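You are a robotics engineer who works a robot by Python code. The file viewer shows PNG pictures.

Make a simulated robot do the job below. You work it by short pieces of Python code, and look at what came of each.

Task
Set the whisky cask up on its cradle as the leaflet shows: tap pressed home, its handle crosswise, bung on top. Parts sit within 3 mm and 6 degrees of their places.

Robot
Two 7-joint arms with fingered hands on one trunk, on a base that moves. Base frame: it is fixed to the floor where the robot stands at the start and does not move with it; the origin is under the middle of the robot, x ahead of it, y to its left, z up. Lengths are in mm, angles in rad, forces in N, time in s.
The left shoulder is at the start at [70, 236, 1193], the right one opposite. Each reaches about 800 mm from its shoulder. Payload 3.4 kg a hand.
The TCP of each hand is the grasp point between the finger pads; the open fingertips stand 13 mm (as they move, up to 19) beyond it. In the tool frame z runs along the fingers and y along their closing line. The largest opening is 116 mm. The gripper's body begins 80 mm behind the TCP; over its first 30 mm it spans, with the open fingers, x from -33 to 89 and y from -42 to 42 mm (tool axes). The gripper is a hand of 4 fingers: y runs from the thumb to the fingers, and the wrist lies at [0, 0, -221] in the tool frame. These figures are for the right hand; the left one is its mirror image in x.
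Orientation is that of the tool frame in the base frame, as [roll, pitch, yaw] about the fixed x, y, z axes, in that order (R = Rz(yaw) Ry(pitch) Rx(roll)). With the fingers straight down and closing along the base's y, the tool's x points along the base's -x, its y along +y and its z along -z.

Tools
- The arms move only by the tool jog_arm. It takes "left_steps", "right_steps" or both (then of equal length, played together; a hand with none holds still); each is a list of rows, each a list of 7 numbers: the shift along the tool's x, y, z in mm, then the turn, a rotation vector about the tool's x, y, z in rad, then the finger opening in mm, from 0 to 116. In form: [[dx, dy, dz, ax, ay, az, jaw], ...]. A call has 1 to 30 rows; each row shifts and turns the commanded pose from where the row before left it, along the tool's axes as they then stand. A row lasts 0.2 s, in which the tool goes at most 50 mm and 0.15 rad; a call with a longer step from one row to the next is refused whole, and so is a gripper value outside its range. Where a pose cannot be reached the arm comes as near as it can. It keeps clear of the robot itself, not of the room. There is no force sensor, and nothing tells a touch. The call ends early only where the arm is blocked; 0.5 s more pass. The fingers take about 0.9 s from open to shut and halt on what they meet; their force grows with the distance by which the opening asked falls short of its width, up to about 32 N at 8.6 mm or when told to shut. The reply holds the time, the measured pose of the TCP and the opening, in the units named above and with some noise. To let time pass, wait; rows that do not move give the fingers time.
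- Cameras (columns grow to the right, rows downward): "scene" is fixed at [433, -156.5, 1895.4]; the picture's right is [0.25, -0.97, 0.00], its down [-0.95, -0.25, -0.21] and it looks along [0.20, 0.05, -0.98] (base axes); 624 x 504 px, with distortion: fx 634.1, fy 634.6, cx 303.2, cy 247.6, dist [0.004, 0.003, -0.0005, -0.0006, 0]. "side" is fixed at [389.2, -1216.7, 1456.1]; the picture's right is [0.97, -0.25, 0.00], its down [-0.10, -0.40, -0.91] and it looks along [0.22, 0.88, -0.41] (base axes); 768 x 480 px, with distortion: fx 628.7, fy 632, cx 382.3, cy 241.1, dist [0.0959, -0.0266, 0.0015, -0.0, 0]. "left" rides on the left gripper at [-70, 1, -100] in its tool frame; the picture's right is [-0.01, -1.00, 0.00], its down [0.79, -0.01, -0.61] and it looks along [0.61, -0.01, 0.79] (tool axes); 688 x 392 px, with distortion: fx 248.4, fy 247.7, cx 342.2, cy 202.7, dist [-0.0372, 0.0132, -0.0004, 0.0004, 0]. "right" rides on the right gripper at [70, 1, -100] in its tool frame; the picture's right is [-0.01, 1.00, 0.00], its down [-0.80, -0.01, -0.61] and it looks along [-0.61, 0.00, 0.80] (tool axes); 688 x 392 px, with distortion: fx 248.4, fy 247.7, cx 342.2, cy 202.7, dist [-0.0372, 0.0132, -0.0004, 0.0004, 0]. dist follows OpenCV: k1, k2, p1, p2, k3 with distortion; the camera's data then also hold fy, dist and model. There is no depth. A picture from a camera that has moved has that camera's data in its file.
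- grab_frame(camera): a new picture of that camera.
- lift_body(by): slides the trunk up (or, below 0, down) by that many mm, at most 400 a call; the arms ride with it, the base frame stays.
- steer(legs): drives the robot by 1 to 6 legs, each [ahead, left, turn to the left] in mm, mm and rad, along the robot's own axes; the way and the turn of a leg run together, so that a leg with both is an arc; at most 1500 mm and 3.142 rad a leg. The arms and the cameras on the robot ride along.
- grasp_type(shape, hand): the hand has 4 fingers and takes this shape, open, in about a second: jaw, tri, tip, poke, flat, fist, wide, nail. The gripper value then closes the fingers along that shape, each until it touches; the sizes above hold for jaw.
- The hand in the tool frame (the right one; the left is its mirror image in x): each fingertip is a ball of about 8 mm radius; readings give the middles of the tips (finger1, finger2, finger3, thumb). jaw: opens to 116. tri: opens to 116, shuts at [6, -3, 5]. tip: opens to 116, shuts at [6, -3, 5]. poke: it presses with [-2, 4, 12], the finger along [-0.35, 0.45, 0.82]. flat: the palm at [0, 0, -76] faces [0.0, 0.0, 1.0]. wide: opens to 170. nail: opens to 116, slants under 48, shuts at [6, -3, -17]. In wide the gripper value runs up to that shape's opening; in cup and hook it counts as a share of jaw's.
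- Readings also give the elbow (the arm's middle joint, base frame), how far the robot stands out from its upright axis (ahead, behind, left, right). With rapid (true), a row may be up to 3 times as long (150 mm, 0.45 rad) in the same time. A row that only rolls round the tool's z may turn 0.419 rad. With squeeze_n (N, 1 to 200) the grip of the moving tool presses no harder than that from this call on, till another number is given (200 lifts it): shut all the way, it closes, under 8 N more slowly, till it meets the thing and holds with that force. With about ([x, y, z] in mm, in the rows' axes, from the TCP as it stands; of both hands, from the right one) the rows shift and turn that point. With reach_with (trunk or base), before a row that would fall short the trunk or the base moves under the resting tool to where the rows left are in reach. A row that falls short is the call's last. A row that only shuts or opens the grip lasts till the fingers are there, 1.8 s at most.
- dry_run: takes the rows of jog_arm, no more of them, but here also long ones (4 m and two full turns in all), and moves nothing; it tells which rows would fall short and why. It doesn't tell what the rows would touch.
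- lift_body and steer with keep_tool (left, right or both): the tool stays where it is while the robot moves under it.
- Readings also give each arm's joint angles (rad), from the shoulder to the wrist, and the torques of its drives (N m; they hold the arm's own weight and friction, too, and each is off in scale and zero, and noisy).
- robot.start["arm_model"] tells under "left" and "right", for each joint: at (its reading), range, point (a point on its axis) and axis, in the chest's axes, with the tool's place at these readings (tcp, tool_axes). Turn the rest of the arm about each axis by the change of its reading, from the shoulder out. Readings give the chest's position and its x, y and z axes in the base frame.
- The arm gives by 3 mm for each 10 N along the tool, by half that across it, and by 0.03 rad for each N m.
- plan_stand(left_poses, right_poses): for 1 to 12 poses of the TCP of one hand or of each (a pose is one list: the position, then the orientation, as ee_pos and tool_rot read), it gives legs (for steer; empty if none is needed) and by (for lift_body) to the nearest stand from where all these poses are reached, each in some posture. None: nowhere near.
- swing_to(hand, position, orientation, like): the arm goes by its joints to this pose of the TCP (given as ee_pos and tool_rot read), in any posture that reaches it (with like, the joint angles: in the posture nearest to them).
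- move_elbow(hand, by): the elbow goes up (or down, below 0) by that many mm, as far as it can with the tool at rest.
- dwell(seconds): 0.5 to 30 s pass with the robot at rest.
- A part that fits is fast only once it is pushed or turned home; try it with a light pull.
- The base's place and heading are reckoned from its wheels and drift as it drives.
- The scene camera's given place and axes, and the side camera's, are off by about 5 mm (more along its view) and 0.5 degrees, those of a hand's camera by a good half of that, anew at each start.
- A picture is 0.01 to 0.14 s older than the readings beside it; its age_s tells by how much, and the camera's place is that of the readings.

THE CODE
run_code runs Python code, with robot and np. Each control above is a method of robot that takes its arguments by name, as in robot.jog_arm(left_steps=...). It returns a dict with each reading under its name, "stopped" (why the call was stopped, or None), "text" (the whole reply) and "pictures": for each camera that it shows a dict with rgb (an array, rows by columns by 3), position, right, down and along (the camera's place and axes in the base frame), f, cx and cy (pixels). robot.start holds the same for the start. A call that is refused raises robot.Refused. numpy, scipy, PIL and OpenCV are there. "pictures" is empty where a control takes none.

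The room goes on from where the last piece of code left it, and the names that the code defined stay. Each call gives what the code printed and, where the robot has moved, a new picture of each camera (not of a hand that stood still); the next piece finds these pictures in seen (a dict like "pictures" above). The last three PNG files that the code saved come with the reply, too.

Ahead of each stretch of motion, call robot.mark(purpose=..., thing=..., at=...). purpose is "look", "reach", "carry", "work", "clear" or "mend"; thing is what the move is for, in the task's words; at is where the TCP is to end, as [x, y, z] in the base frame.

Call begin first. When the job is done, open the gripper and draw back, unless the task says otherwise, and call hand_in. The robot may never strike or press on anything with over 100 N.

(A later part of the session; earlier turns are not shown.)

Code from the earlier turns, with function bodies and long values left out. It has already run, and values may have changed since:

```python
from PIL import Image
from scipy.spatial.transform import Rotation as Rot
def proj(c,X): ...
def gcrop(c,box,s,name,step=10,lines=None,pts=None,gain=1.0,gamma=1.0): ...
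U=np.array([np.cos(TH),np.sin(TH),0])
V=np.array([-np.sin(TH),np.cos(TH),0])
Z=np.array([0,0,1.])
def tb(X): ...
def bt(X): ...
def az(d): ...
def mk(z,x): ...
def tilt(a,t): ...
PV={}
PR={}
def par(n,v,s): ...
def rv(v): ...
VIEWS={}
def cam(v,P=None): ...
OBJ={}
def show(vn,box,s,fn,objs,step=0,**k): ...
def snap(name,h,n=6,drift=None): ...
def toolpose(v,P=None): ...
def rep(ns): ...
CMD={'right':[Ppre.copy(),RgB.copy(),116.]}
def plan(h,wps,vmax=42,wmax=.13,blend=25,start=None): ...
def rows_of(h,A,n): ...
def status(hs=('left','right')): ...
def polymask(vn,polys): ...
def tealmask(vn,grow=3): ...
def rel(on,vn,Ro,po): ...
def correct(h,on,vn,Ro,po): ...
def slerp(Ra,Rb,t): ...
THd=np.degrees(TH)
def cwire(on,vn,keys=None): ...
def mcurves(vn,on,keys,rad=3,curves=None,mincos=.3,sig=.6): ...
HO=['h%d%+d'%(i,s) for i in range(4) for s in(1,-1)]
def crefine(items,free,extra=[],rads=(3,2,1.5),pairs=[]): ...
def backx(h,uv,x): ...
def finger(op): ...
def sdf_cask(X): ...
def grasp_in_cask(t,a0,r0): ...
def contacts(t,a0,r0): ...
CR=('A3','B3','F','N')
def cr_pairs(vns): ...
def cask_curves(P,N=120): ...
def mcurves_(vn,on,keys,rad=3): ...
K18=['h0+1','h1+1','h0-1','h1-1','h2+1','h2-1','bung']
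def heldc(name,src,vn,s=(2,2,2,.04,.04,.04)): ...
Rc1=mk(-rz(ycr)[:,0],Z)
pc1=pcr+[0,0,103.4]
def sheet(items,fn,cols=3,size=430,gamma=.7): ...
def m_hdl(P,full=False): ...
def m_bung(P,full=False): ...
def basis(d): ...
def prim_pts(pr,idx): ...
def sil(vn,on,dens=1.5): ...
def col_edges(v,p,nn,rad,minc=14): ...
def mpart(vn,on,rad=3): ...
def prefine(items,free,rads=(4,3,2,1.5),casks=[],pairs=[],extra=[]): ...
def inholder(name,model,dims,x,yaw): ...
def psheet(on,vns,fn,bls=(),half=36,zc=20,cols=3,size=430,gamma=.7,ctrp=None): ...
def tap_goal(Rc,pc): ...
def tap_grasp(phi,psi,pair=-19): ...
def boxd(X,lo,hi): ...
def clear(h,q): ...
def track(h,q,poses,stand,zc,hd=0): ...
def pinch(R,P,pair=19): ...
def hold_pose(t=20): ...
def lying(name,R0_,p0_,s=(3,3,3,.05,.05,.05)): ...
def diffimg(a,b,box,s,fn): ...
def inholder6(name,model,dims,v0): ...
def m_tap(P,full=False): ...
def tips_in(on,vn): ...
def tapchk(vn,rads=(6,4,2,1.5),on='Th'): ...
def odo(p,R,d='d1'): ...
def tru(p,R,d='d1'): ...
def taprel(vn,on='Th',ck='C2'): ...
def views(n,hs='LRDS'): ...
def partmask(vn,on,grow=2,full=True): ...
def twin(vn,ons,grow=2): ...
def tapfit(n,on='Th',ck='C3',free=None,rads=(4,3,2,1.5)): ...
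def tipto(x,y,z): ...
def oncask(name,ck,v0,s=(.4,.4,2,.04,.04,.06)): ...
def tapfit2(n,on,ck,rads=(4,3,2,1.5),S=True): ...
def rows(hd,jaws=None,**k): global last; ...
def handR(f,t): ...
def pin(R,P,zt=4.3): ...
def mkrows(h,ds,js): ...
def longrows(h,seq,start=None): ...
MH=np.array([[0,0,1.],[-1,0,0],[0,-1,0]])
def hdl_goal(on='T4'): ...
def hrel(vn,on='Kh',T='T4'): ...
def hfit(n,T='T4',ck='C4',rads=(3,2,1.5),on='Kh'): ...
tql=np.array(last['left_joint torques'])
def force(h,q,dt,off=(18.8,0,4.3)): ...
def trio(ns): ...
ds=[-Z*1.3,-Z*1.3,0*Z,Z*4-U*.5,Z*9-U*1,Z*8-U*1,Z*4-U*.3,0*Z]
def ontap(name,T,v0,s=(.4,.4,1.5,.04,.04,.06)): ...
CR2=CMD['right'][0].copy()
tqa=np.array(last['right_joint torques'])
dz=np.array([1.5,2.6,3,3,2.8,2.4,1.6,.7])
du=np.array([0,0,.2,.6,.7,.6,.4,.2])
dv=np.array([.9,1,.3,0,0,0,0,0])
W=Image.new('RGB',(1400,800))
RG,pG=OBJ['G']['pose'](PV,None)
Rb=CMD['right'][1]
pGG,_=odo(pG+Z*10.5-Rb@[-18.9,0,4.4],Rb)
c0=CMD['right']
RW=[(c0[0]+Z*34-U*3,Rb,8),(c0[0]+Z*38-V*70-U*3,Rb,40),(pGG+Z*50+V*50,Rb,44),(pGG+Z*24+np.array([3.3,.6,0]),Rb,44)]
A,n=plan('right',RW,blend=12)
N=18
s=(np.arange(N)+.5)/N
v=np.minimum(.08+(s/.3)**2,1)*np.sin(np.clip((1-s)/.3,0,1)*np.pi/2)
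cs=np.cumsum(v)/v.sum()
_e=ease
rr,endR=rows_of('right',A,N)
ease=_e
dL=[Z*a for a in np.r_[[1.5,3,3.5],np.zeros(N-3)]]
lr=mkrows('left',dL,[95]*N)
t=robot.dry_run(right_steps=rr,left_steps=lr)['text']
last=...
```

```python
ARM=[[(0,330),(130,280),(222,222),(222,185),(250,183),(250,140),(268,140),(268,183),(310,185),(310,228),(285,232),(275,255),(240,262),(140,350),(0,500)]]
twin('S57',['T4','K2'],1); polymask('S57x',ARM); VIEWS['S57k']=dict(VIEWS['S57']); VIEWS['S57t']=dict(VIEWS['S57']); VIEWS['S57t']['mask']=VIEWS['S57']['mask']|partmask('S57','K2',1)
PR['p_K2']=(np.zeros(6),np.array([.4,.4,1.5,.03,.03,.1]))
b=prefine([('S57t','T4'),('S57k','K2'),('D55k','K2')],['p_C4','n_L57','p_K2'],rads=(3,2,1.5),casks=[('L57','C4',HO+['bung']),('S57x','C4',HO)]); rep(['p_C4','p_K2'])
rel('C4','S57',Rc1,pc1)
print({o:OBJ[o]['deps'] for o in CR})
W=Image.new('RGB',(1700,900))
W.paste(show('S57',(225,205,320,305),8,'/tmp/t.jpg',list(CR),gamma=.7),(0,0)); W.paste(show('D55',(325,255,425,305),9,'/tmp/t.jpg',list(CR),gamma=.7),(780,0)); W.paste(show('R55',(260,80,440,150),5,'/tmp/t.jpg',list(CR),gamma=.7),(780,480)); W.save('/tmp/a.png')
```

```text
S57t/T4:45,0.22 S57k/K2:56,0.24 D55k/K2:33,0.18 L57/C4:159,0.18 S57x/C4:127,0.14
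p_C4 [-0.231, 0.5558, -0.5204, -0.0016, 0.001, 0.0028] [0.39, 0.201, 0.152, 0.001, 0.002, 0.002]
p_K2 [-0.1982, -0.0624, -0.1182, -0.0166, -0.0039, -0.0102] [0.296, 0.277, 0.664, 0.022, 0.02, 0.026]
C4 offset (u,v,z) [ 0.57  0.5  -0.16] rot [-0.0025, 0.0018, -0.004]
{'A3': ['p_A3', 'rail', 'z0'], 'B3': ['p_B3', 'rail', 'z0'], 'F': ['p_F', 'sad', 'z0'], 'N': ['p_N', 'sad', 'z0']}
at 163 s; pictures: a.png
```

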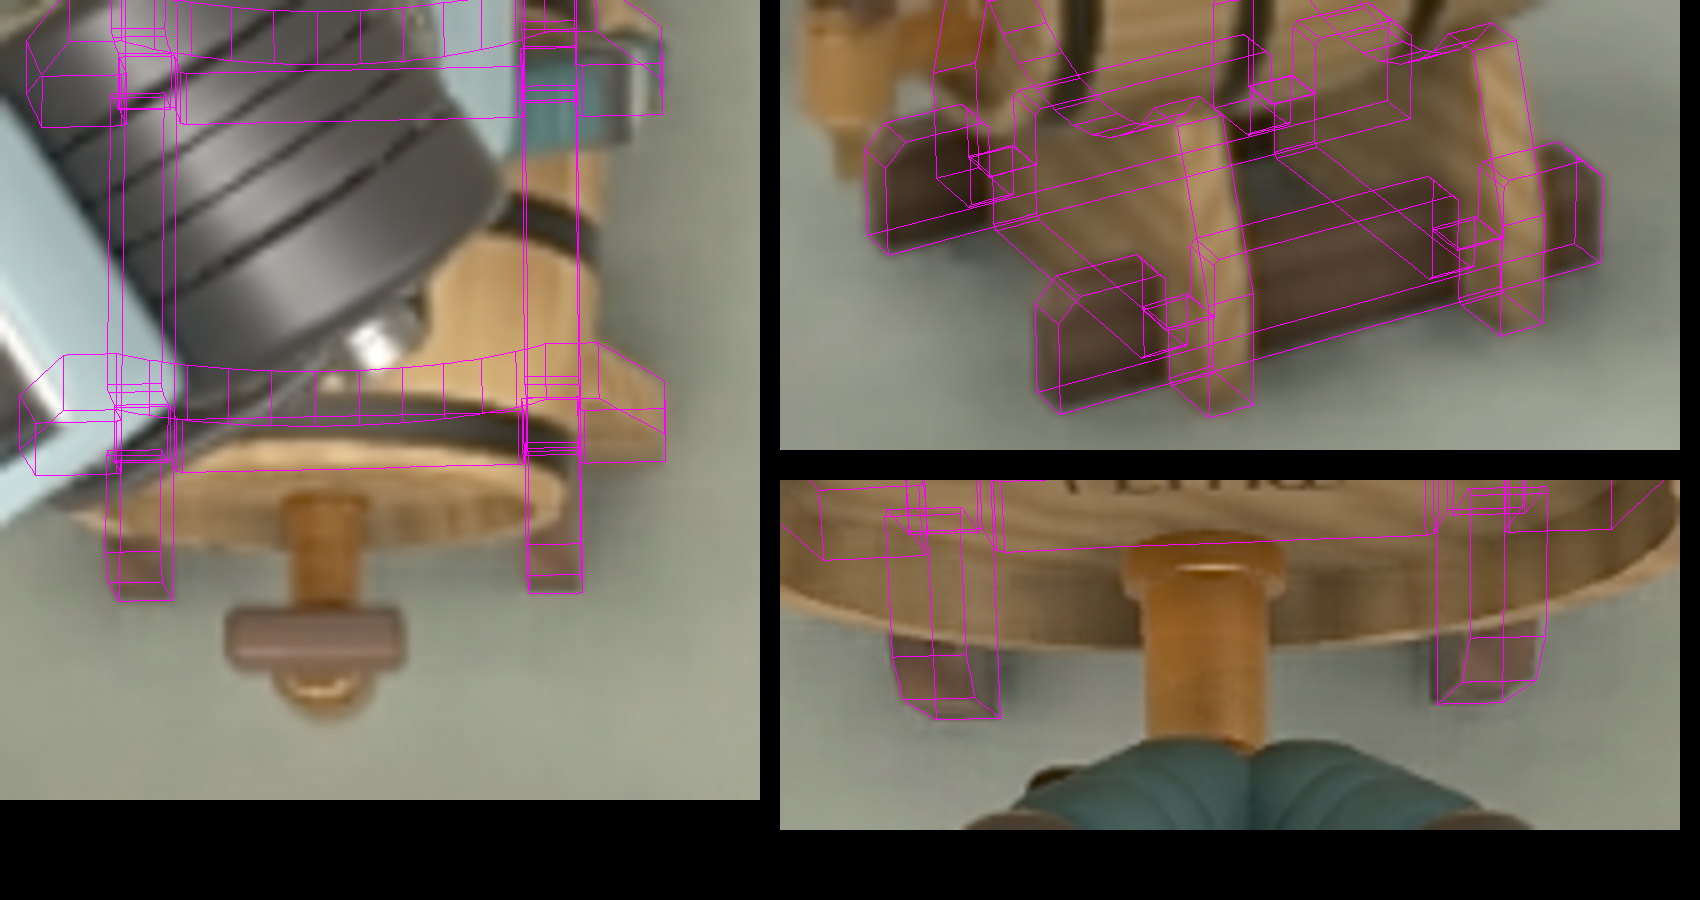

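```python
RG,pG=OBJ['G']['pose'](PV,None); Rt,pt=toolpose('R57'); mid=pt+Rt@[-19.2,.2,5.0]; d=(pG+Z*10.3+U*.3)-mid; print(d@U,d@V,d[2])
cl=CMD['left']; N=16
pLrest=bt([480,130,1060]); RLrest=mk(tilt(THd-15,25),-az(THd-15))
print(cl[1].round(2),RLrest.round(2))
sv=cl[2]; cl[2]=140.
A,n=plan('left',[(cl[0]+Z*95-U*25,cl[1],145),(cl[0]+Z*125-U*70+V*100,slerp(cl[1],RLrest,.3),135),(pLrest,RLrest,116)],blend=20); lr,endL=rows_of('left',A,N-3); cl[2]=sv
lr=[[0,0,0,0,0,0,j] for j in(112,126,138)]+lr; print(n,np.linalg.norm(np.array(lr)[:,:3],axis=1).round(0))
ds=[d*a for a in np.r_[[.1,.25,.3,.25,.1],np.zeros(N-5)]]; js=np.r_[[44,44,43,42,40,36,31,26,18,8],np.zeros(N-10)]
rr=mkrows('right',ds,js)
t=robot.dry_run(right_steps=rr,left_steps=lr)['text']; print(t[:300])
if 'every row' in t:
    robot.mark(purpose='reach',thing='bung (the left hand lets go of the cask and draws back)',at=[float(x) for x in (CMD['right'][0]+d).round(0)])
    last=robot.jog_arm(right_steps=rr,left_steps=lr,squeeze_n=14); CMD['left']=endL; CMD['right'][0]=CMD['right'][0]+d; CMD['right'][2]=0.; status(); print(last['right_fingertips'])
    views(58,'RDS')
    b=prefine([('R58','G')],['n_R58','p_G'],pairs=[('R58','H')]); rep(['n_R58','p_G']); print(tips_in('G','R58'))
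    psheet('G',['R58'],'/tmp/a.png',b,half=45,zc=10,size=800,cols=1)
```

```text
0.6889922365905597 -0.5873842013259686 -22.143931879616503
[[-0.89 -0.26  0.38]
 [-0.24  0.97  0.1 ]
 [-0.39  0.   -0.92]] [[-0.91 -0.01  0.42]
 [-0.01  1.    0.01]
 [-0.42  0.   -0.91]]
16 [ 0.  0.  0. 12. 32. 42. 37. 43. 43. 43. 43. 43. 43. 43. 32. 12.]
every row is in reach
left fingertips at the last pose, as now bent (base frame): [[445.0, 312.0, 1061.0], [410.0, 319.0, 1047.0], [411.0, 194.0, 1047.0], [446.0, 201.0, 1062.0]]
right fingertips at the last pose, as now bent (base frame): [[717.0, -419.0, 854.0], [685.0, -428.0, 836.0], [670.0, -37
t 167.4 stopped None
left pos [ 425.9  256.6 1058. ] tb [ 479.45  131.78 1058.  ] dev [-1.01  1.56 -2.  ] rot [-0.0006, 0.0063, 0.0031] grip 114.4 q [1.499, 1.592, -1.272, 2.26, -1.599, 1.347, -1.152] tq [5.86, 1.28, 5.51, -0.81, -0.05, -0.42, 0.11]
right pos [ 690.7 -397.5  850.5] tb [ 557.37 -569.57  850.5 ] dev [-4.29 -1.39 -0.92] rot [-0.0066, 0.0129, -0.0043] grip 22.5 q [1.538, 1.361, -2.009, 1.869, -2.098, 0.726, -0.768] tq [8.65, 0.17, 6.67, 0.25, -0.06, -0.34, 0.0]
[[18.9, 3.7, -2.4], [-18.4, 19.8, 4.4], [-18.4, -19.3, 3.9], [18.2, -8.9, -0.6]]
R58/G:97,0.27 R58/H:125,0.19
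n_R58 [-0.6187, -0.0456, 0.2071, 0.0006, -0.0003, 0.0016] [0.117, 0.167, 0.193, 0.001, 0.001, 0.001]
p_G [65.4755, 0.3308, -0.1113, 0.0009, -0.0035] [0.193, 0.132, 0.032, 0.01, 0.009]
[[  0.91  29.27  34.9 ]
 [ 19.06   1.05  11.  ]
 [-19.85  -2.63  12.28]
 [-11.7   28.38  33.26]]
at 173 s; pictures: scene, right, left, side, a.png
```

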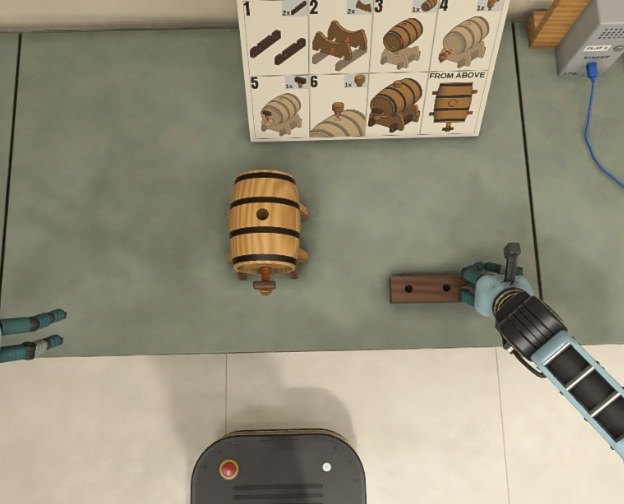

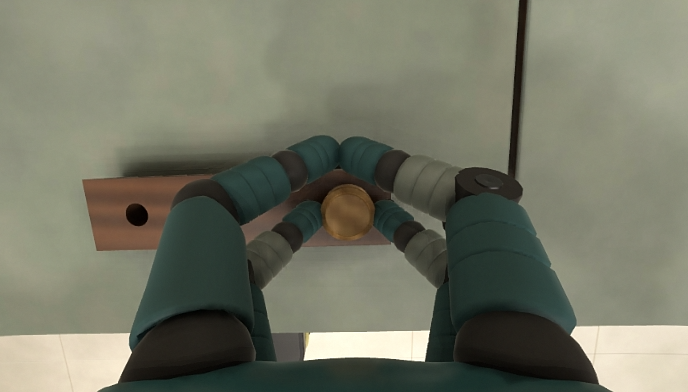

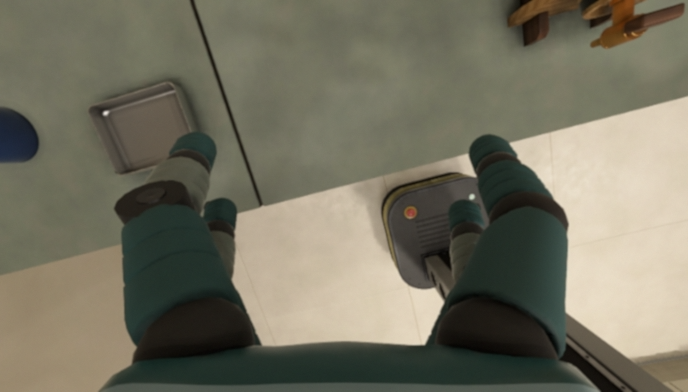

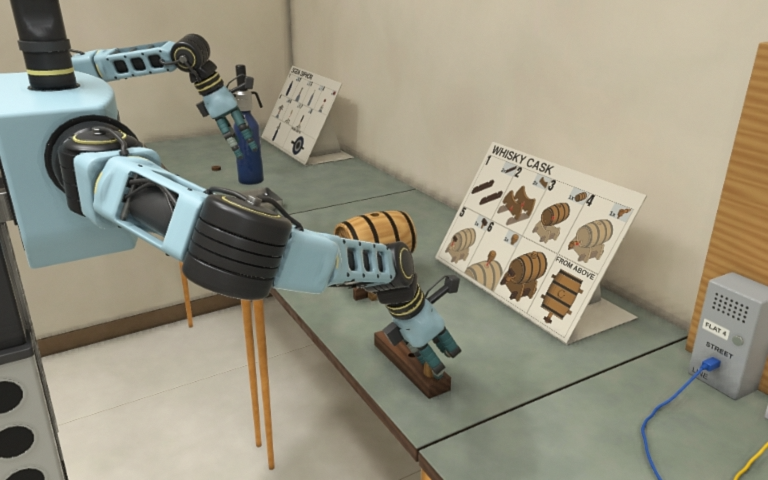

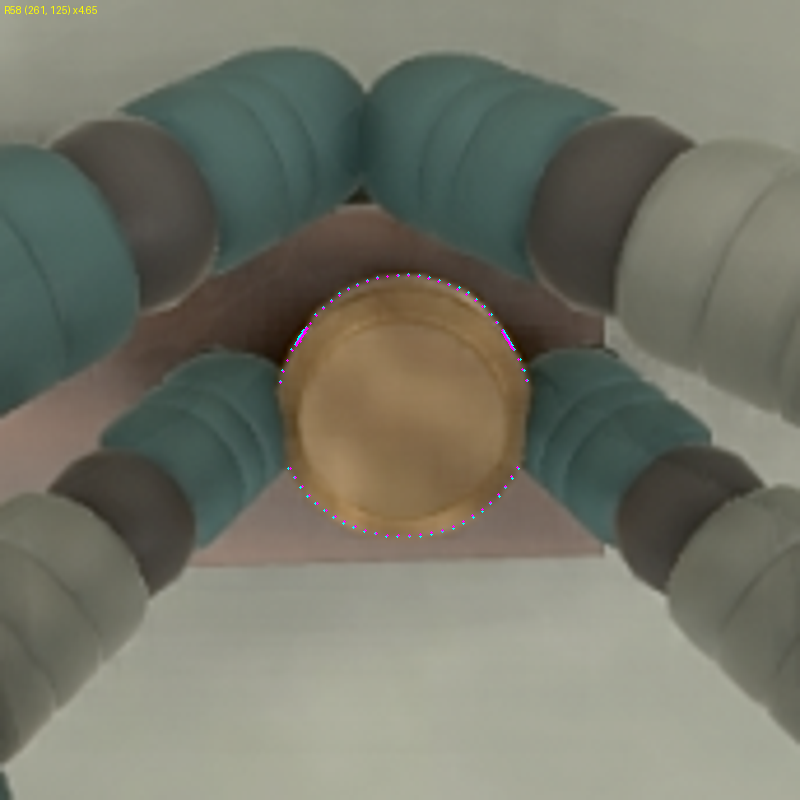

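```python
twin('S58',['T4','K2'],1); VIEWS['S58t']=dict(VIEWS['S58']); VIEWS['S58t']['mask']=VIEWS['S58']['mask']|partmask('S58','K2',1); VIEWS['S58k']=dict(VIEWS['S58'])
polymask('D58',[[(250,220),(335,232),(410,243),(425,300),(300,320)]])
PR['p_C4']=(np.array([-.7,.6,-.4,0,0,0]),np.array([.3,1.5,2,.01,.005,.02]))
b=prefine([('S58t','T4'),('S58k','K2')],['p_C4','p_K2'],rads=(3,2,1.5),casks=[('S58x','C4',K18),('D58','C4',HO)]); rep(['p_C4','p_K2']); rel('C4','S58',Rc1,pc1)
PV['p_G'][2]=0
heldc('Gh','G','R58',(1.5,1.5,2,.1,.03,.01)); OBJ['Gh']['model']=m_bung; OBJ['Gh']['deps']=['h_Gh','bungd']
def bung_goal(ck='C4'):
    Rc,pc=OBJ[ck]['pose'](PV,None); return Rc@MH,pc+Rc[:,0]*PV['cask'][1]
RGg,pGg=bung_goal(); print(tb(pGg),RGg.round(3),OBJ['Gh']['pose'](PV,VIEWS['R58'])[0].round(3))
pP,RP=correct('right','Gh','R58',RGg,pGg+RGg[:,2]*27); pP=pP+[-1.5,0,0]; print(tb(pP))
c0=CMD['right']
RW=[(c0[0]+Z*50,c0[1],0),(c0[0]+Z*130+V*90+U*25,c0[1],0),(pP+Z*10-V*90-U*15,RP,0),(pP,RP,0)]
A,n=plan('right',RW,blend=14); N=23
s=(np.arange(N)+.5)/N; v=np.minimum(.06+(s/.36)**2,1)*np.sin(np.clip((1-s)/.3,0,1)*np.pi/2); cs=np.cumsum(v)/v.sum()
_e=ease; ease=lambda n:cs; rr,endR=rows_of('right',A,N); ease=_e
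print(np.linalg.norm(np.array(rr)[:,:3],axis=1).round(1))
t=robot.dry_run(right_steps=rr)['text']; print(t[:100])
if 'every row' in t:
    robot.mark(purpose='carry',thing='bung to the hole on top of the cask',at=[float(x) for x in pP.round(0)])
    last=robot.jog_arm(right_steps=rr); CMD['right']=endR; status(['right']); print(last['right_fingertips'])
    views(59,'RDS')
    gcrop(cam('R59'),(247,110,447,310),5,'/tmp/a.png',0,gamma=.7)
    gcrop(cam('D59'),(335,170,425,260),11,'/tmp/b.png',0,gamma=.7)
```

```text
S58t/T4:41,0.13 S58k/K2:57,0.20 S58x/C4:314,0.14 D58/C4:201,0.17
p_C4 [-0.6527, 0.343, -0.2217, -0.0017, -0.0023, 0.002] [0.213, 0.227, 0.119, 0.003, 0.002, 0.005]
p_K2 [-0.2217, -0.0628, 0.1122, -0.0148, -0.0117, 0.0097] [0.3, 0.293, 1.391, 0.023, 0.021, 0.029]
C4 offset (u,v,z) [ 0.27  0.29 -0.58] rot [-0.0018, -0.0015, -0.0041]
[ 642.84 -200.77  961.71] [[ 0.26  0.96 -0.  ]
 [-0.96  0.26  0.  ]
 [ 0.    0.    1.  ]] [[ 0.28  0.96 -0.  ]
 [-0.96  0.28  0.  ]
 [ 0.    0.    1.  ]]
[ 657.21 -202.03 1014.08]
[ 1.9  2.8  4.5  7.2 10.7 14.9 18.5 26.5 30.1 30.1 29.4 30.  30.  30.  30.  30.  29.9 28.1 25.7 21.5 16.2 10.1  3.4]
every row is in reach
right fingertips at the last pose, as now bent (base frame): [[704.0, -16.0, 1
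t 181.3 stopped None
right pos [ 689.   -15.8 1011.9] tb [ 659.02 -201.65 1011.9 ] dev [ 1.64  0.85 -2.18] rot [-0.0066, 0.0135, -0.0057] grip 22.5 q [1.724, 0.237, -1.733, 1.361, -1.859, 1.276, -0.325] tq [14.55, 0.36, 6.64, -0.87, -0.29, -0.17, -0.01]
[[18.9, 3.7, -2.4], [-19.2, 19.0, 4.3], [-18.4, -19.3, 3.9], [18.2, -8.9, -0.6]]
at 188 s; pictures: scene, right, side, a.png, b.png
```

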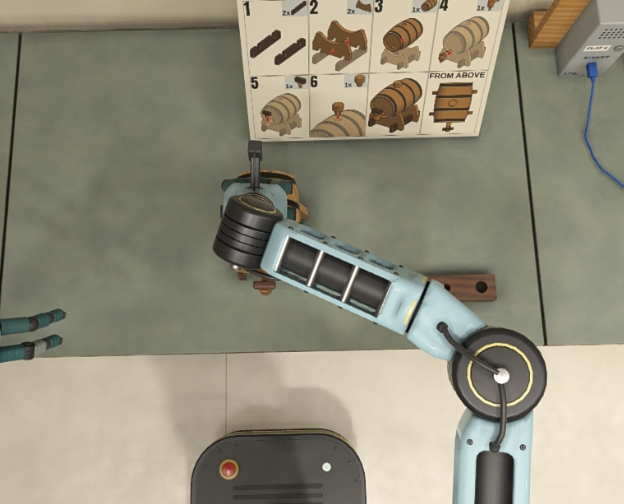

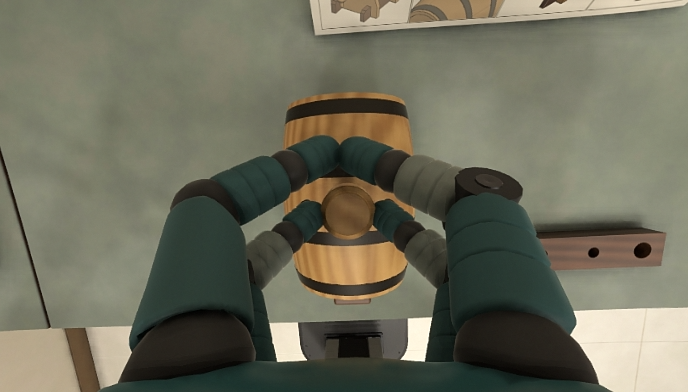

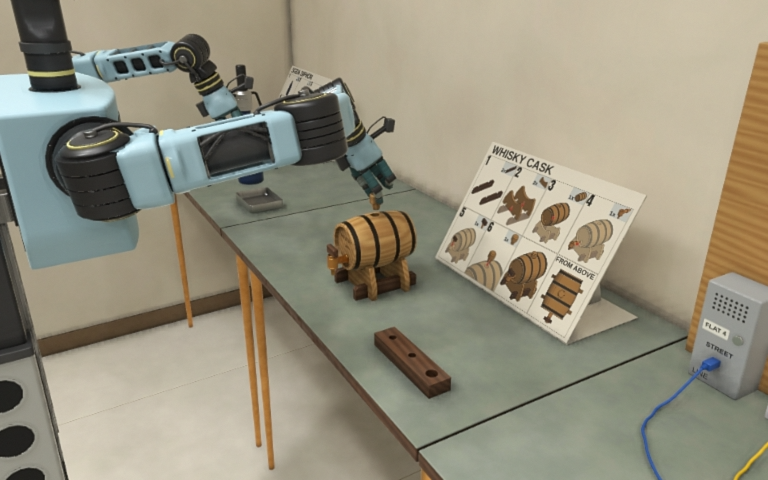

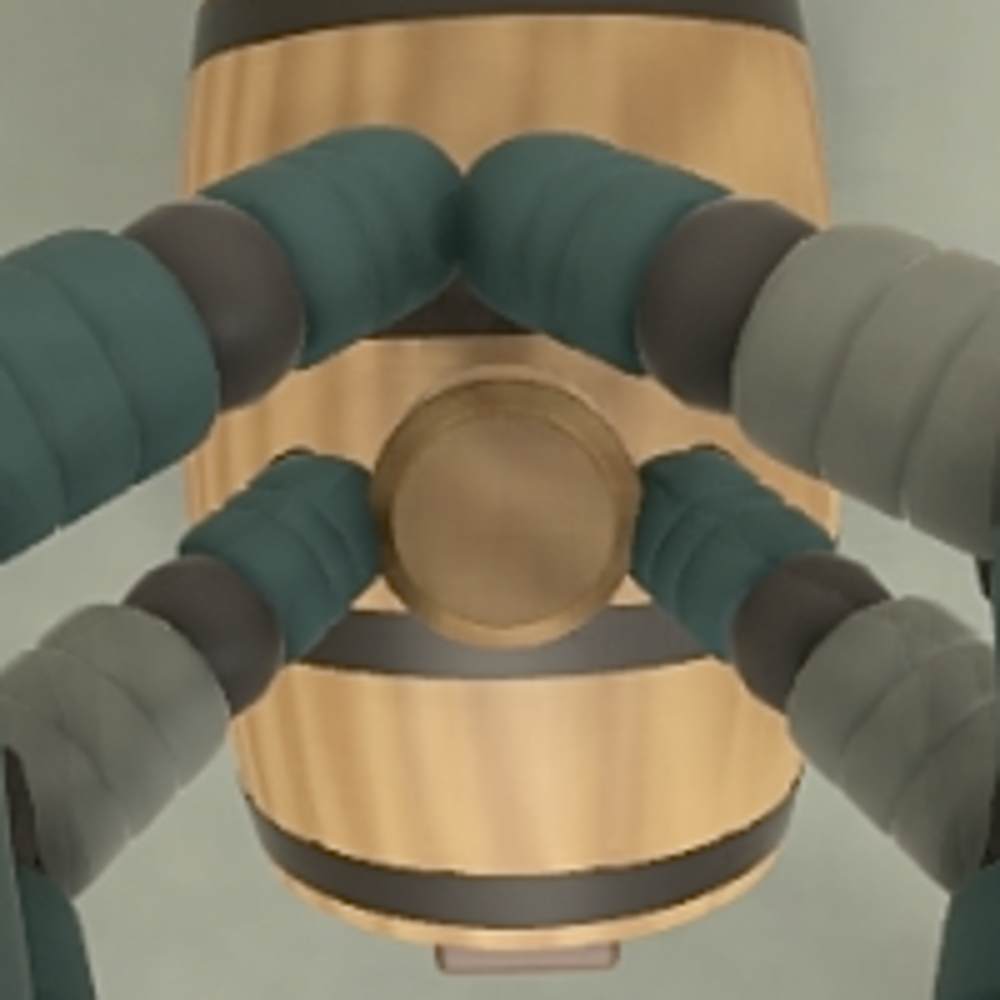

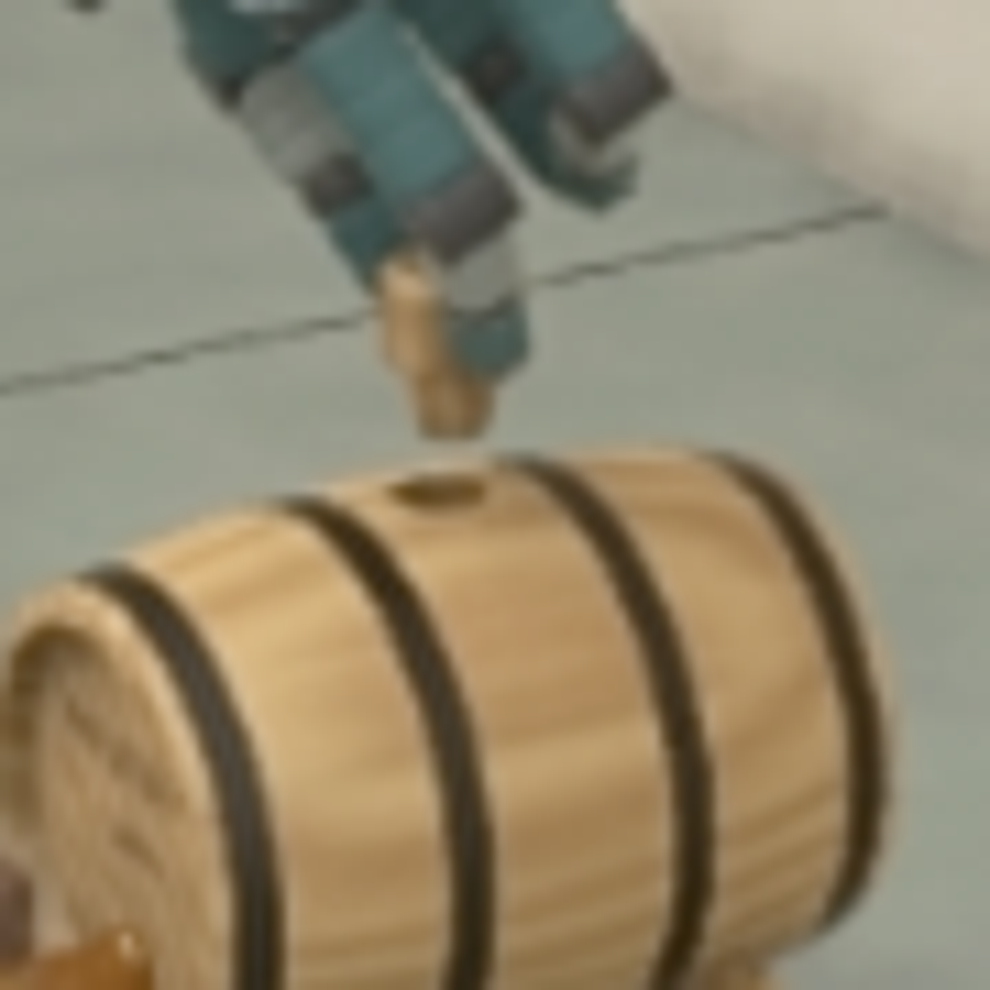

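```python
par('bstem',[9.,12,7.5,16],[.6,3,1,2]); OBJ['Gh']['model']=lambda P:m_bung(P,True); OBJ['Gh']['deps']=['h_Gh','bungd','bstem']
VIEWS['D59k']=dict(VIEWS['D59']); VIEWS['D59k']['mask']=np.zeros_like(VIEWS['D59']['mask']); polymask('D59k',[[(365,185),(390,185),(390,204),(378,204),(374,199),(373,194),(365,194)]])
b=prefine([('R59','Gh')],['h_Gh'],rads=(4,3,2))
twin('R59',['Gh'],2); polymask('R59x',[[(120,392),(160,200),(270,150),(300,190),(285,280),(270,392)],[(420,392),(410,280),(395,200),(420,150),(545,170),(600,392)]])
b=prefine([('R59','Gh'),('D59k','Gh')],['h_Gh','bstem','n_R59','p_C4'],rads=(3,2,1.5),casks=[('R59x','C4',HO),('D59','C4',HO+['bung']),('S58x','C4',K18)]); rep(['h_Gh','bstem','n_R59','p_C4'])
def grel(vn,on='Gh',ck='C4'):
    Rg,pg=bung_goal(ck); R,p=OBJ[on]['pose'](PV,VIEWS[vn]); print('head rel (right,fwd,up)',(Rg.T@(p-pg)).round(2),'tip',(Rg.T@(p-R[:,2]*PV['bstem'][3]-pg)).round(2),'rot',Rot.from_matrix(Rg.T@R).as_rotvec().round(3).tolist()); return Rg,pg
grel('R59'); print(tips_in('Gh','R59'))
psheet('Gh',['R59','D59k'],'/tmp/a.png',b,half=34,zc=0,size=700,cols=2)
```

```text
R59/Gh:102,0.21
R59/Gh:98,0.14 D59k/Gh:27,0.18 R59x/C4:180,0.07 D59/C4:399,0.16 S58x/C4:314,0.14
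h_Gh [-0.3006, 0.2581, 1.6099, -0.0524, 0.0244, -0.0001] [0.143, 0.139, 0.35, 0.013, 0.012, 0.01]
bstem [8.7582, 11.304, 7.0957, 14.8028] [0.447, 1.42, 0.768, 0.848]
n_R59 [-1.0376, -0.5316, -0.0519, -0.0002, 0.0009, -0.0001] [0.118, 0.238, 0.168, 0.001, 0.001, 0.001]
p_C4 [-0.5431, 0.2301, -0.0965, -0.0024, 0.0001, 0.0053] [0.149, 0.21, 0.092, 0.002, 0.002, 0.005]
head rel (right,fwd,up) [-0.51  2.93 27.46] tip [-0.92  2.17 12.68] rot [-0.051, 0.028, -0.003]
[[  3.62  26.94  34.85]
 [ 18.31  -2.54   9.44]
 [-19.97  -1.21  10.13]
 [ -8.97  27.55  32.93]]
at 188 s; pictures: a.png
```

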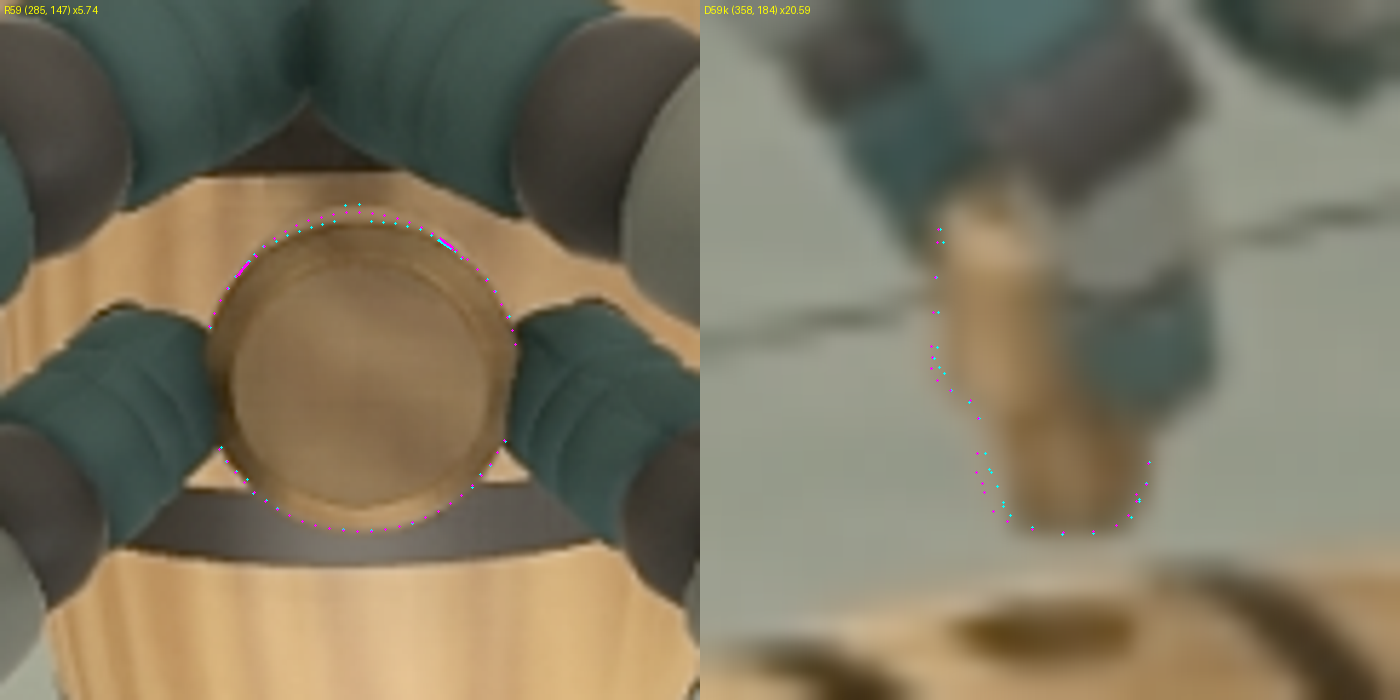

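```python
robot.mark(purpose='carry',thing='bung into the hole on top of the cask',at=[float(x) for x in (CMD['right'][0]-Z*27-U*2).round(0)])
d=-Z*9.5-U*1.8-V*.5
rows({'right':[d*a for a in(.25,.45,.3)]})
def snapn(n,hs,k=3):
    if 'R' in hs: snap('R%d'%n,'right',n=k,drift='d1'); tealmask('R%d'%n,2)
    for a,c in(('D','side'),('S','scene')):
        if a in hs: v='%s%d'%(a,n); snap(v,c,n=k); VIEWS[v]['with_right']='R%d'%n; tealmask(v,1)
snapn(60,'RD',2)
def gfit(n):
    R_,D_='R%d'%n,'D%d'%n
    twin(R_,['Gh'],2); polymask(R_+'x',[[(120,392),(160,200),(270,150),(300,190),(285,280),(270,392)],[(420,392),(410,280),(395,200),(420,150),(545,170),(600,392)]]); polymask(R_,[[(328,175),(368,175),(368,193),(328,193)]])
    twin(D_,['Gh'],1); q=proj(cam(D_),OBJ['Gh']['pose'](PV,VIEWS[D_])[1])[0]-proj(cam('D59'),OBJ['Gh']['pose'](PV,VIEWS['D59'])[1])[0]
    VIEWS[D_+'k']=dict(VIEWS[D_]); VIEWS[D_+'k']['mask']=np.zeros_like(VIEWS[D_]['mask']); polymask(D_+'k',[(np.array([(365,185),(390,185),(390,204),(378,204),(374,199),(373,194),(365,194)])+q).round().tolist(),[(360,212),(395,210),(395,225),(360,225)]])
    return prefine([(R_,'Gh'),(D_+'k','Gh')],['h_Gh','n_'+R_],rads=(3,2,1.5),casks=[(R_+'x','C4',HO)])
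PR['h_Gh']=(np.array([0,0,1.,0,0,0]),np.array([1,1,1.5,.015,.008,.005])); PV['h_Gh'][:]=PR['h_Gh'][0]
b=gfit(60); rep(['h_Gh','n_R60']); grel('R60')
psheet('Gh',['R60','D60k'],'/tmp/a.png',b,half=34,zc=0,size=700,cols=2)
```

```text
t 189.3 stopped None
right pos [ 686.6  -17.  1001. ] tb [ 656.38 -202.16 1001.  ] dev [ 0.84  0.62 -3.58] rot [-0.0065, 0.0135, -0.0077] grip 22.5 q [1.712, 0.244, -1.745, 1.381, -1.874, 1.264, -0.304] tq [13.54, -0.47, 6.49, -0.95, -0.4, -0.19, 0.07]
R60/Gh:54,0.06 D60k/Gh:12,0.13 R60x/C4:178,0.07
h_Gh [0.0711, 0.8834, 1.7224, -0.0045, -0.0003, 0.0] [0.125, 0.197, 0.432, 0.013, 0.008, 0.005]
n_R60 [-1.4991, -0.8177, 0.3396, -0.0005, 0.001, -0.0] [0.091, 0.165, 0.087, 0.001, 0.001, 0.001]
head rel (right,fwd,up) [ 0.56  0.65 17.3 ] tip [0.51 0.61 2.5 ] rot [-0.003, 0.003, -0.005]
at 191 s; pictures: scene, right, side, a.png
```

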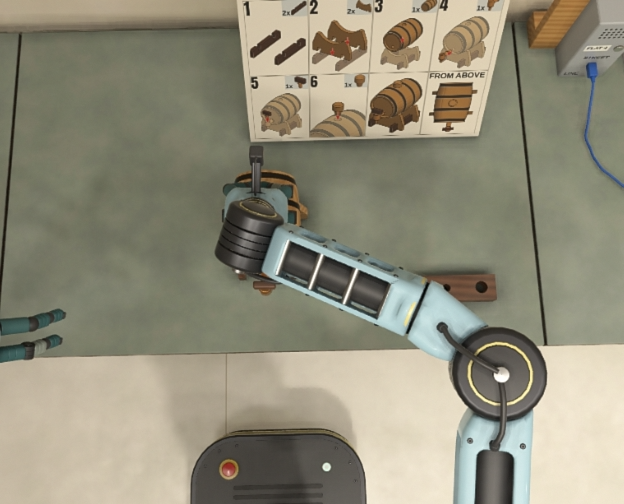

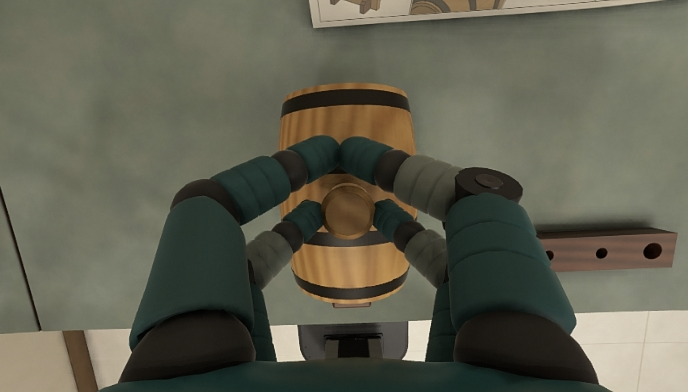

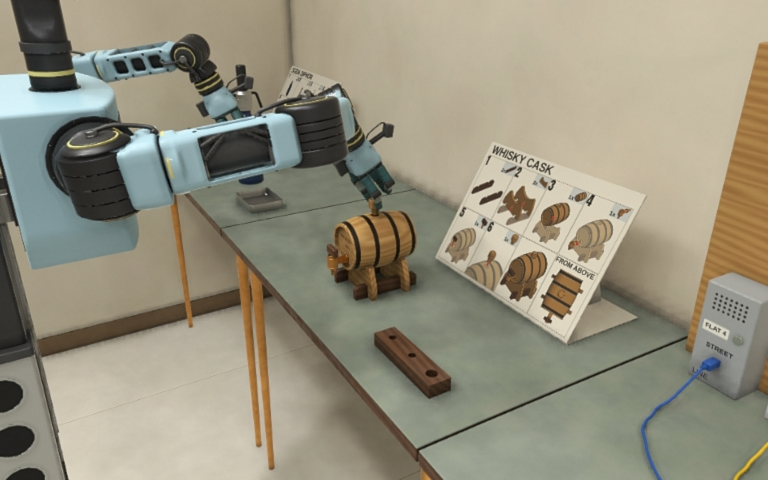

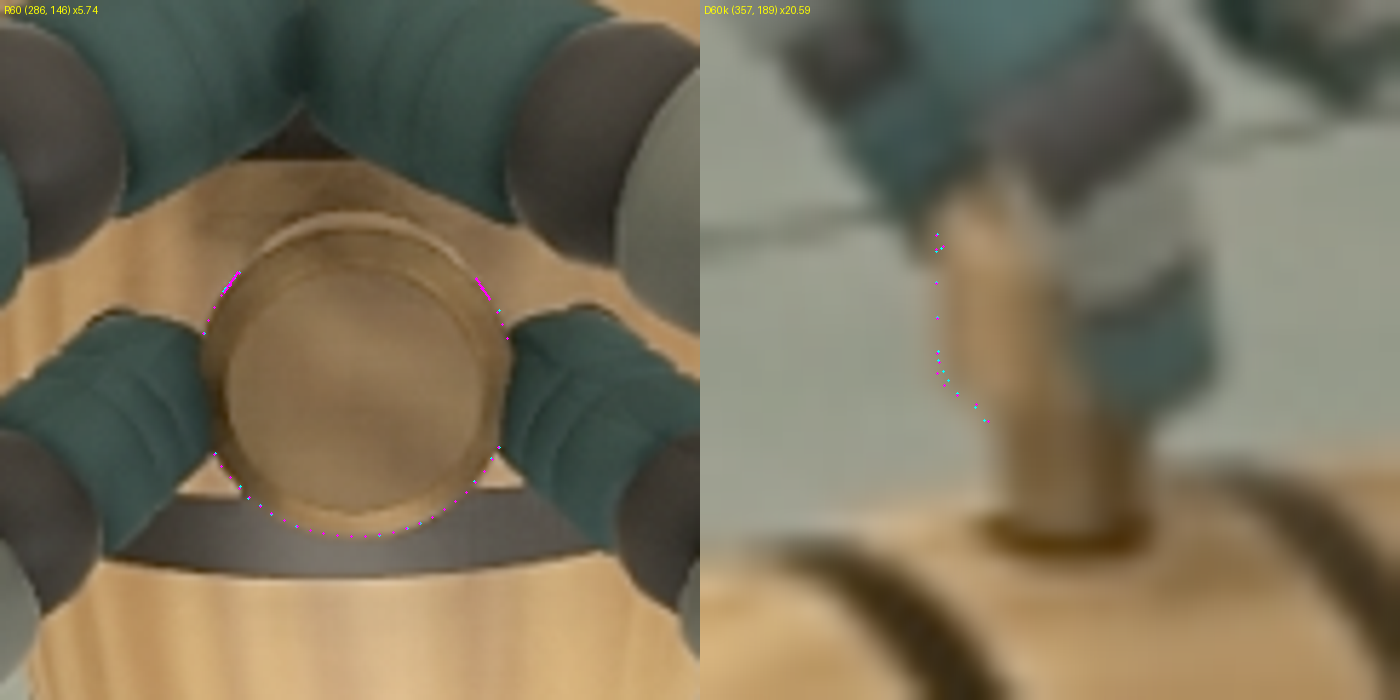

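```python
tqa=np.array(last['right_joint torques'])
dz=np.array([2,3.8,4.6,4.2,3,1.8,.6]); du=np.array([-.2,-.1,0,0,0,.3,.2]); dv=np.array([.3,.2,0,0,0,0,0])
rows({'right':[-Z*a+U*b+V*c for a,b,c in zip(dz,du,dv)]})
print(last['right_fingertips'],force('right',last['right_joint angles'],np.array(last['right_joint torques'])-tqa,(-18.8,0,4.3)))
snapn(61,'RD',2)
PR['h_Gh']=(PV['h_Gh'].copy(),np.array([1,1,2.5,.015,.008,.005]))
OBJ['Gh']['model']=m_bung
R_,D_='R61','D61'; twin(R_,['Gh'],2); polymask(R_+'x',[[(120,392),(160,200),(270,150),(300,190),(285,280),(270,392)],[(420,392),(410,280),(395,200),(420,150),(545,170),(600,392)]]); polymask(R_,[[(328,175),(368,175),(368,193),(328,193)]])
b=prefine([(R_,'Gh')],['h_Gh','n_'+R_],rads=(3,2,1.5),casks=[(R_+'x','C4',HO)]); rep(['h_Gh','n_R61']); grel('R61'); print(tips_in('Gh','R61'))
psheet('Gh',['R61','D61'],'/tmp/a.png',b,half=34,zc=0,size=700,cols=2)
```

```text
t 194.1 stopped None
right pos [683.5 -15.7 983.1] tb [ 653.75 -200.07  983.1 ] dev [-2.32  1.38 -1.48] rot [-0.0066, 0.0135, -0.0057] grip 22.6 q [1.682, 0.241, -1.765, 1.381, -1.902, 1.237, -0.286] tq [12.19, -0.98, 5.7, -0.91, -0.1, -0.25, 0.03]
[[18.9, 3.7, -2.4], [-19.2, 19.0, 4.3], [-18.8, -17.4, 3.9], [18.2, -8.9, -0.6]] [ 0.   0.6 -2.8]
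R61/Gh:73,0.17 R61x/C4:183,0.09
h_Gh [0.0624, 0.8882, 3.5373, -0.0007, 0.0005, 0.0] [0.095, 0.16, 0.498, 0.013, 0.007, 0.005]
n_R61 [-0.0492, -1.2529, 0.637, -0.0008, 0.0001, -0.0] [0.072, 0.146, 0.071, 0.001, 0.001, 0.001]
head rel (right,fwd,up) [0.38 0.23 0.63] tip [  0.32   0.24 -14.17] rot [0.001, 0.004, -0.003]
[[  4.07  28.07  31.39]
 [ 18.17  -2.69   7.2 ]
 [-18.2   -1.7    8.5 ]
 [ -8.56  28.6   29.73]]
at 196 s; pictures: scene, right, side, a.png
```

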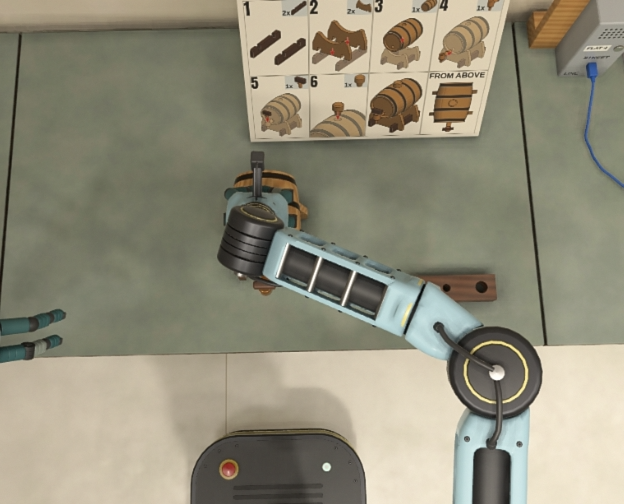

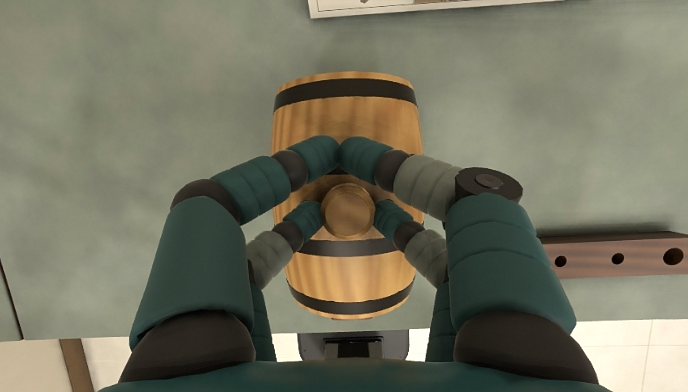

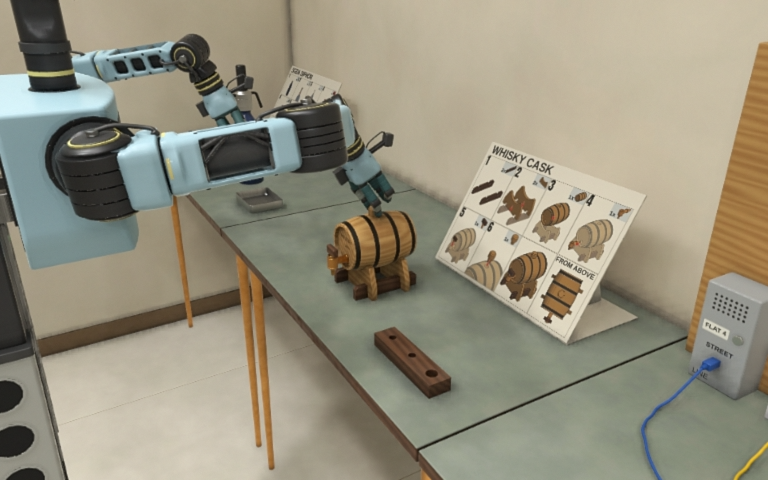

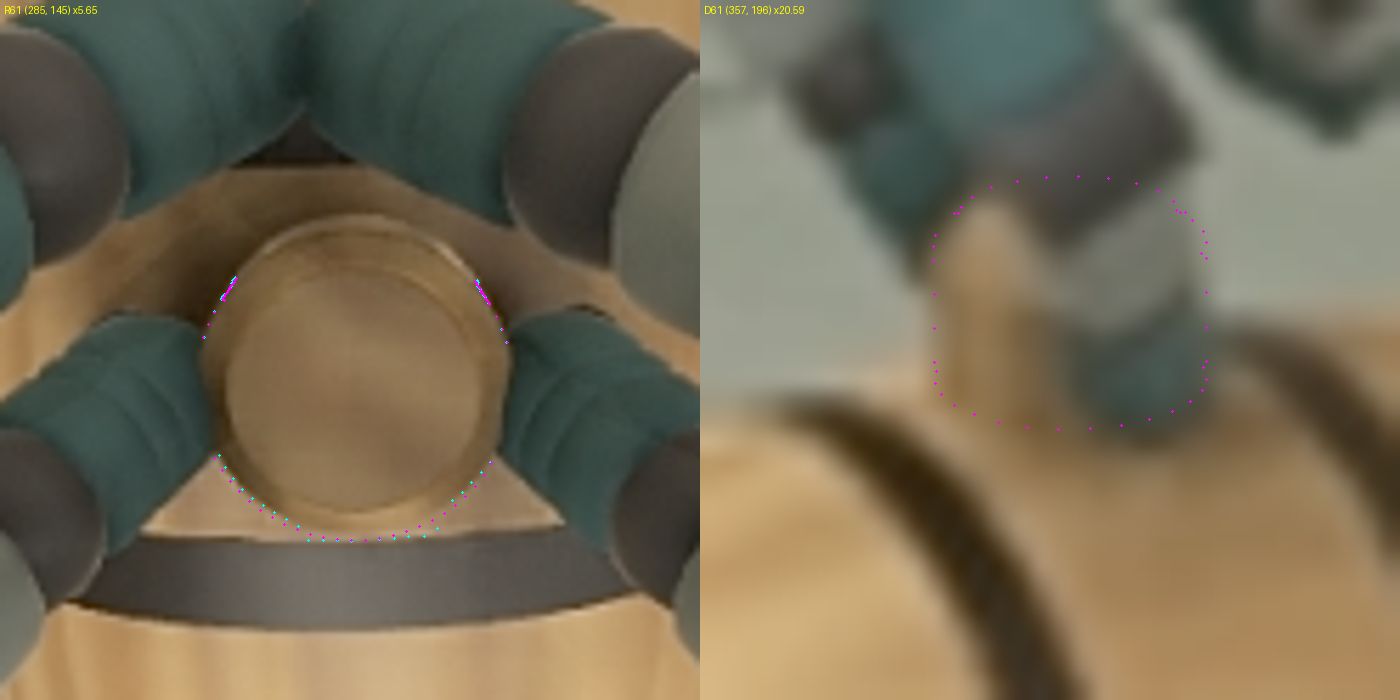

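```python
robot.mark(purpose='work',thing='press the bung home',at=[float(x) for x in (CMD['right'][0]+Z*18+U*2).round(0)])
ds=[0*Z,Z*4,Z*8.5+U*.5,Z*8+U*.5,Z*4+U*.3,0*Z]+[-Z*a+U*b for a,b in zip([1.5,2.6,3,2.8,2,1],[0,0,.4,.6,.5,.3])]
rows({'right':ds},jaws={'right':[42,42,42,42,42,0]+[0]*6})
print(last['right_fingertips'],force('right',last['right_joint angles'],np.array(last['right_joint torques'])-tqa,(-18.8,0,4.3)))
snapn(62,'RD',2)
def onbung(name,ck):
    par('p_'+name,np.zeros(6),[.6,.6,2,.04,.04,.001])
    def pose(P,v=None):
        Rc,pc=OBJ[ck]['pose'](P,v); R=Rc@MH; k=P['p_'+name]; return R@rv(k[3:]),pc+Rc[:,0]*P['cask'][1]+R@k[:3]
    OBJ[name]=dict(model=m_bung,pose=pose,deps=['p_'+name,'bungd']+OBJ[ck]['deps'])
onbung('G2','C4'); print(tips_in('G2','R62'))
psheet('G2',['R62','D62'],'/tmp/a.png',[],half=34,zc=10,size=700,cols=2)
```

```text
t 201.3 stopped None
right pos [ 686.5  -17.8 1002.2] tb [ 656.07 -202.9  1002.2 ] dev [-2.3  -1.56  6.02] rot [-0.0049, 0.0139, -0.0047] grip 0.2 q [1.703, 0.237, -1.742, 1.356, -1.874, 1.258, -0.321] tq [5.99, -1.33, 1.56, -0.34, 0.82, -0.11, 0.04]
[[19.4, 9.1, 1.3], [-19.1, 3.5, 4.0], [-19.3, -5.8, 4.7], [18.1, -2.5, 1.9]] [  1.3   1.4 -15.5]
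[[10.51 33.19 47.68]
 [ 3.54  0.73 27.22]
 [-5.77  1.12 26.76]
 [-1.14 32.63 46.85]]
at 201 s; pictures: scene, right, side, a.png
```

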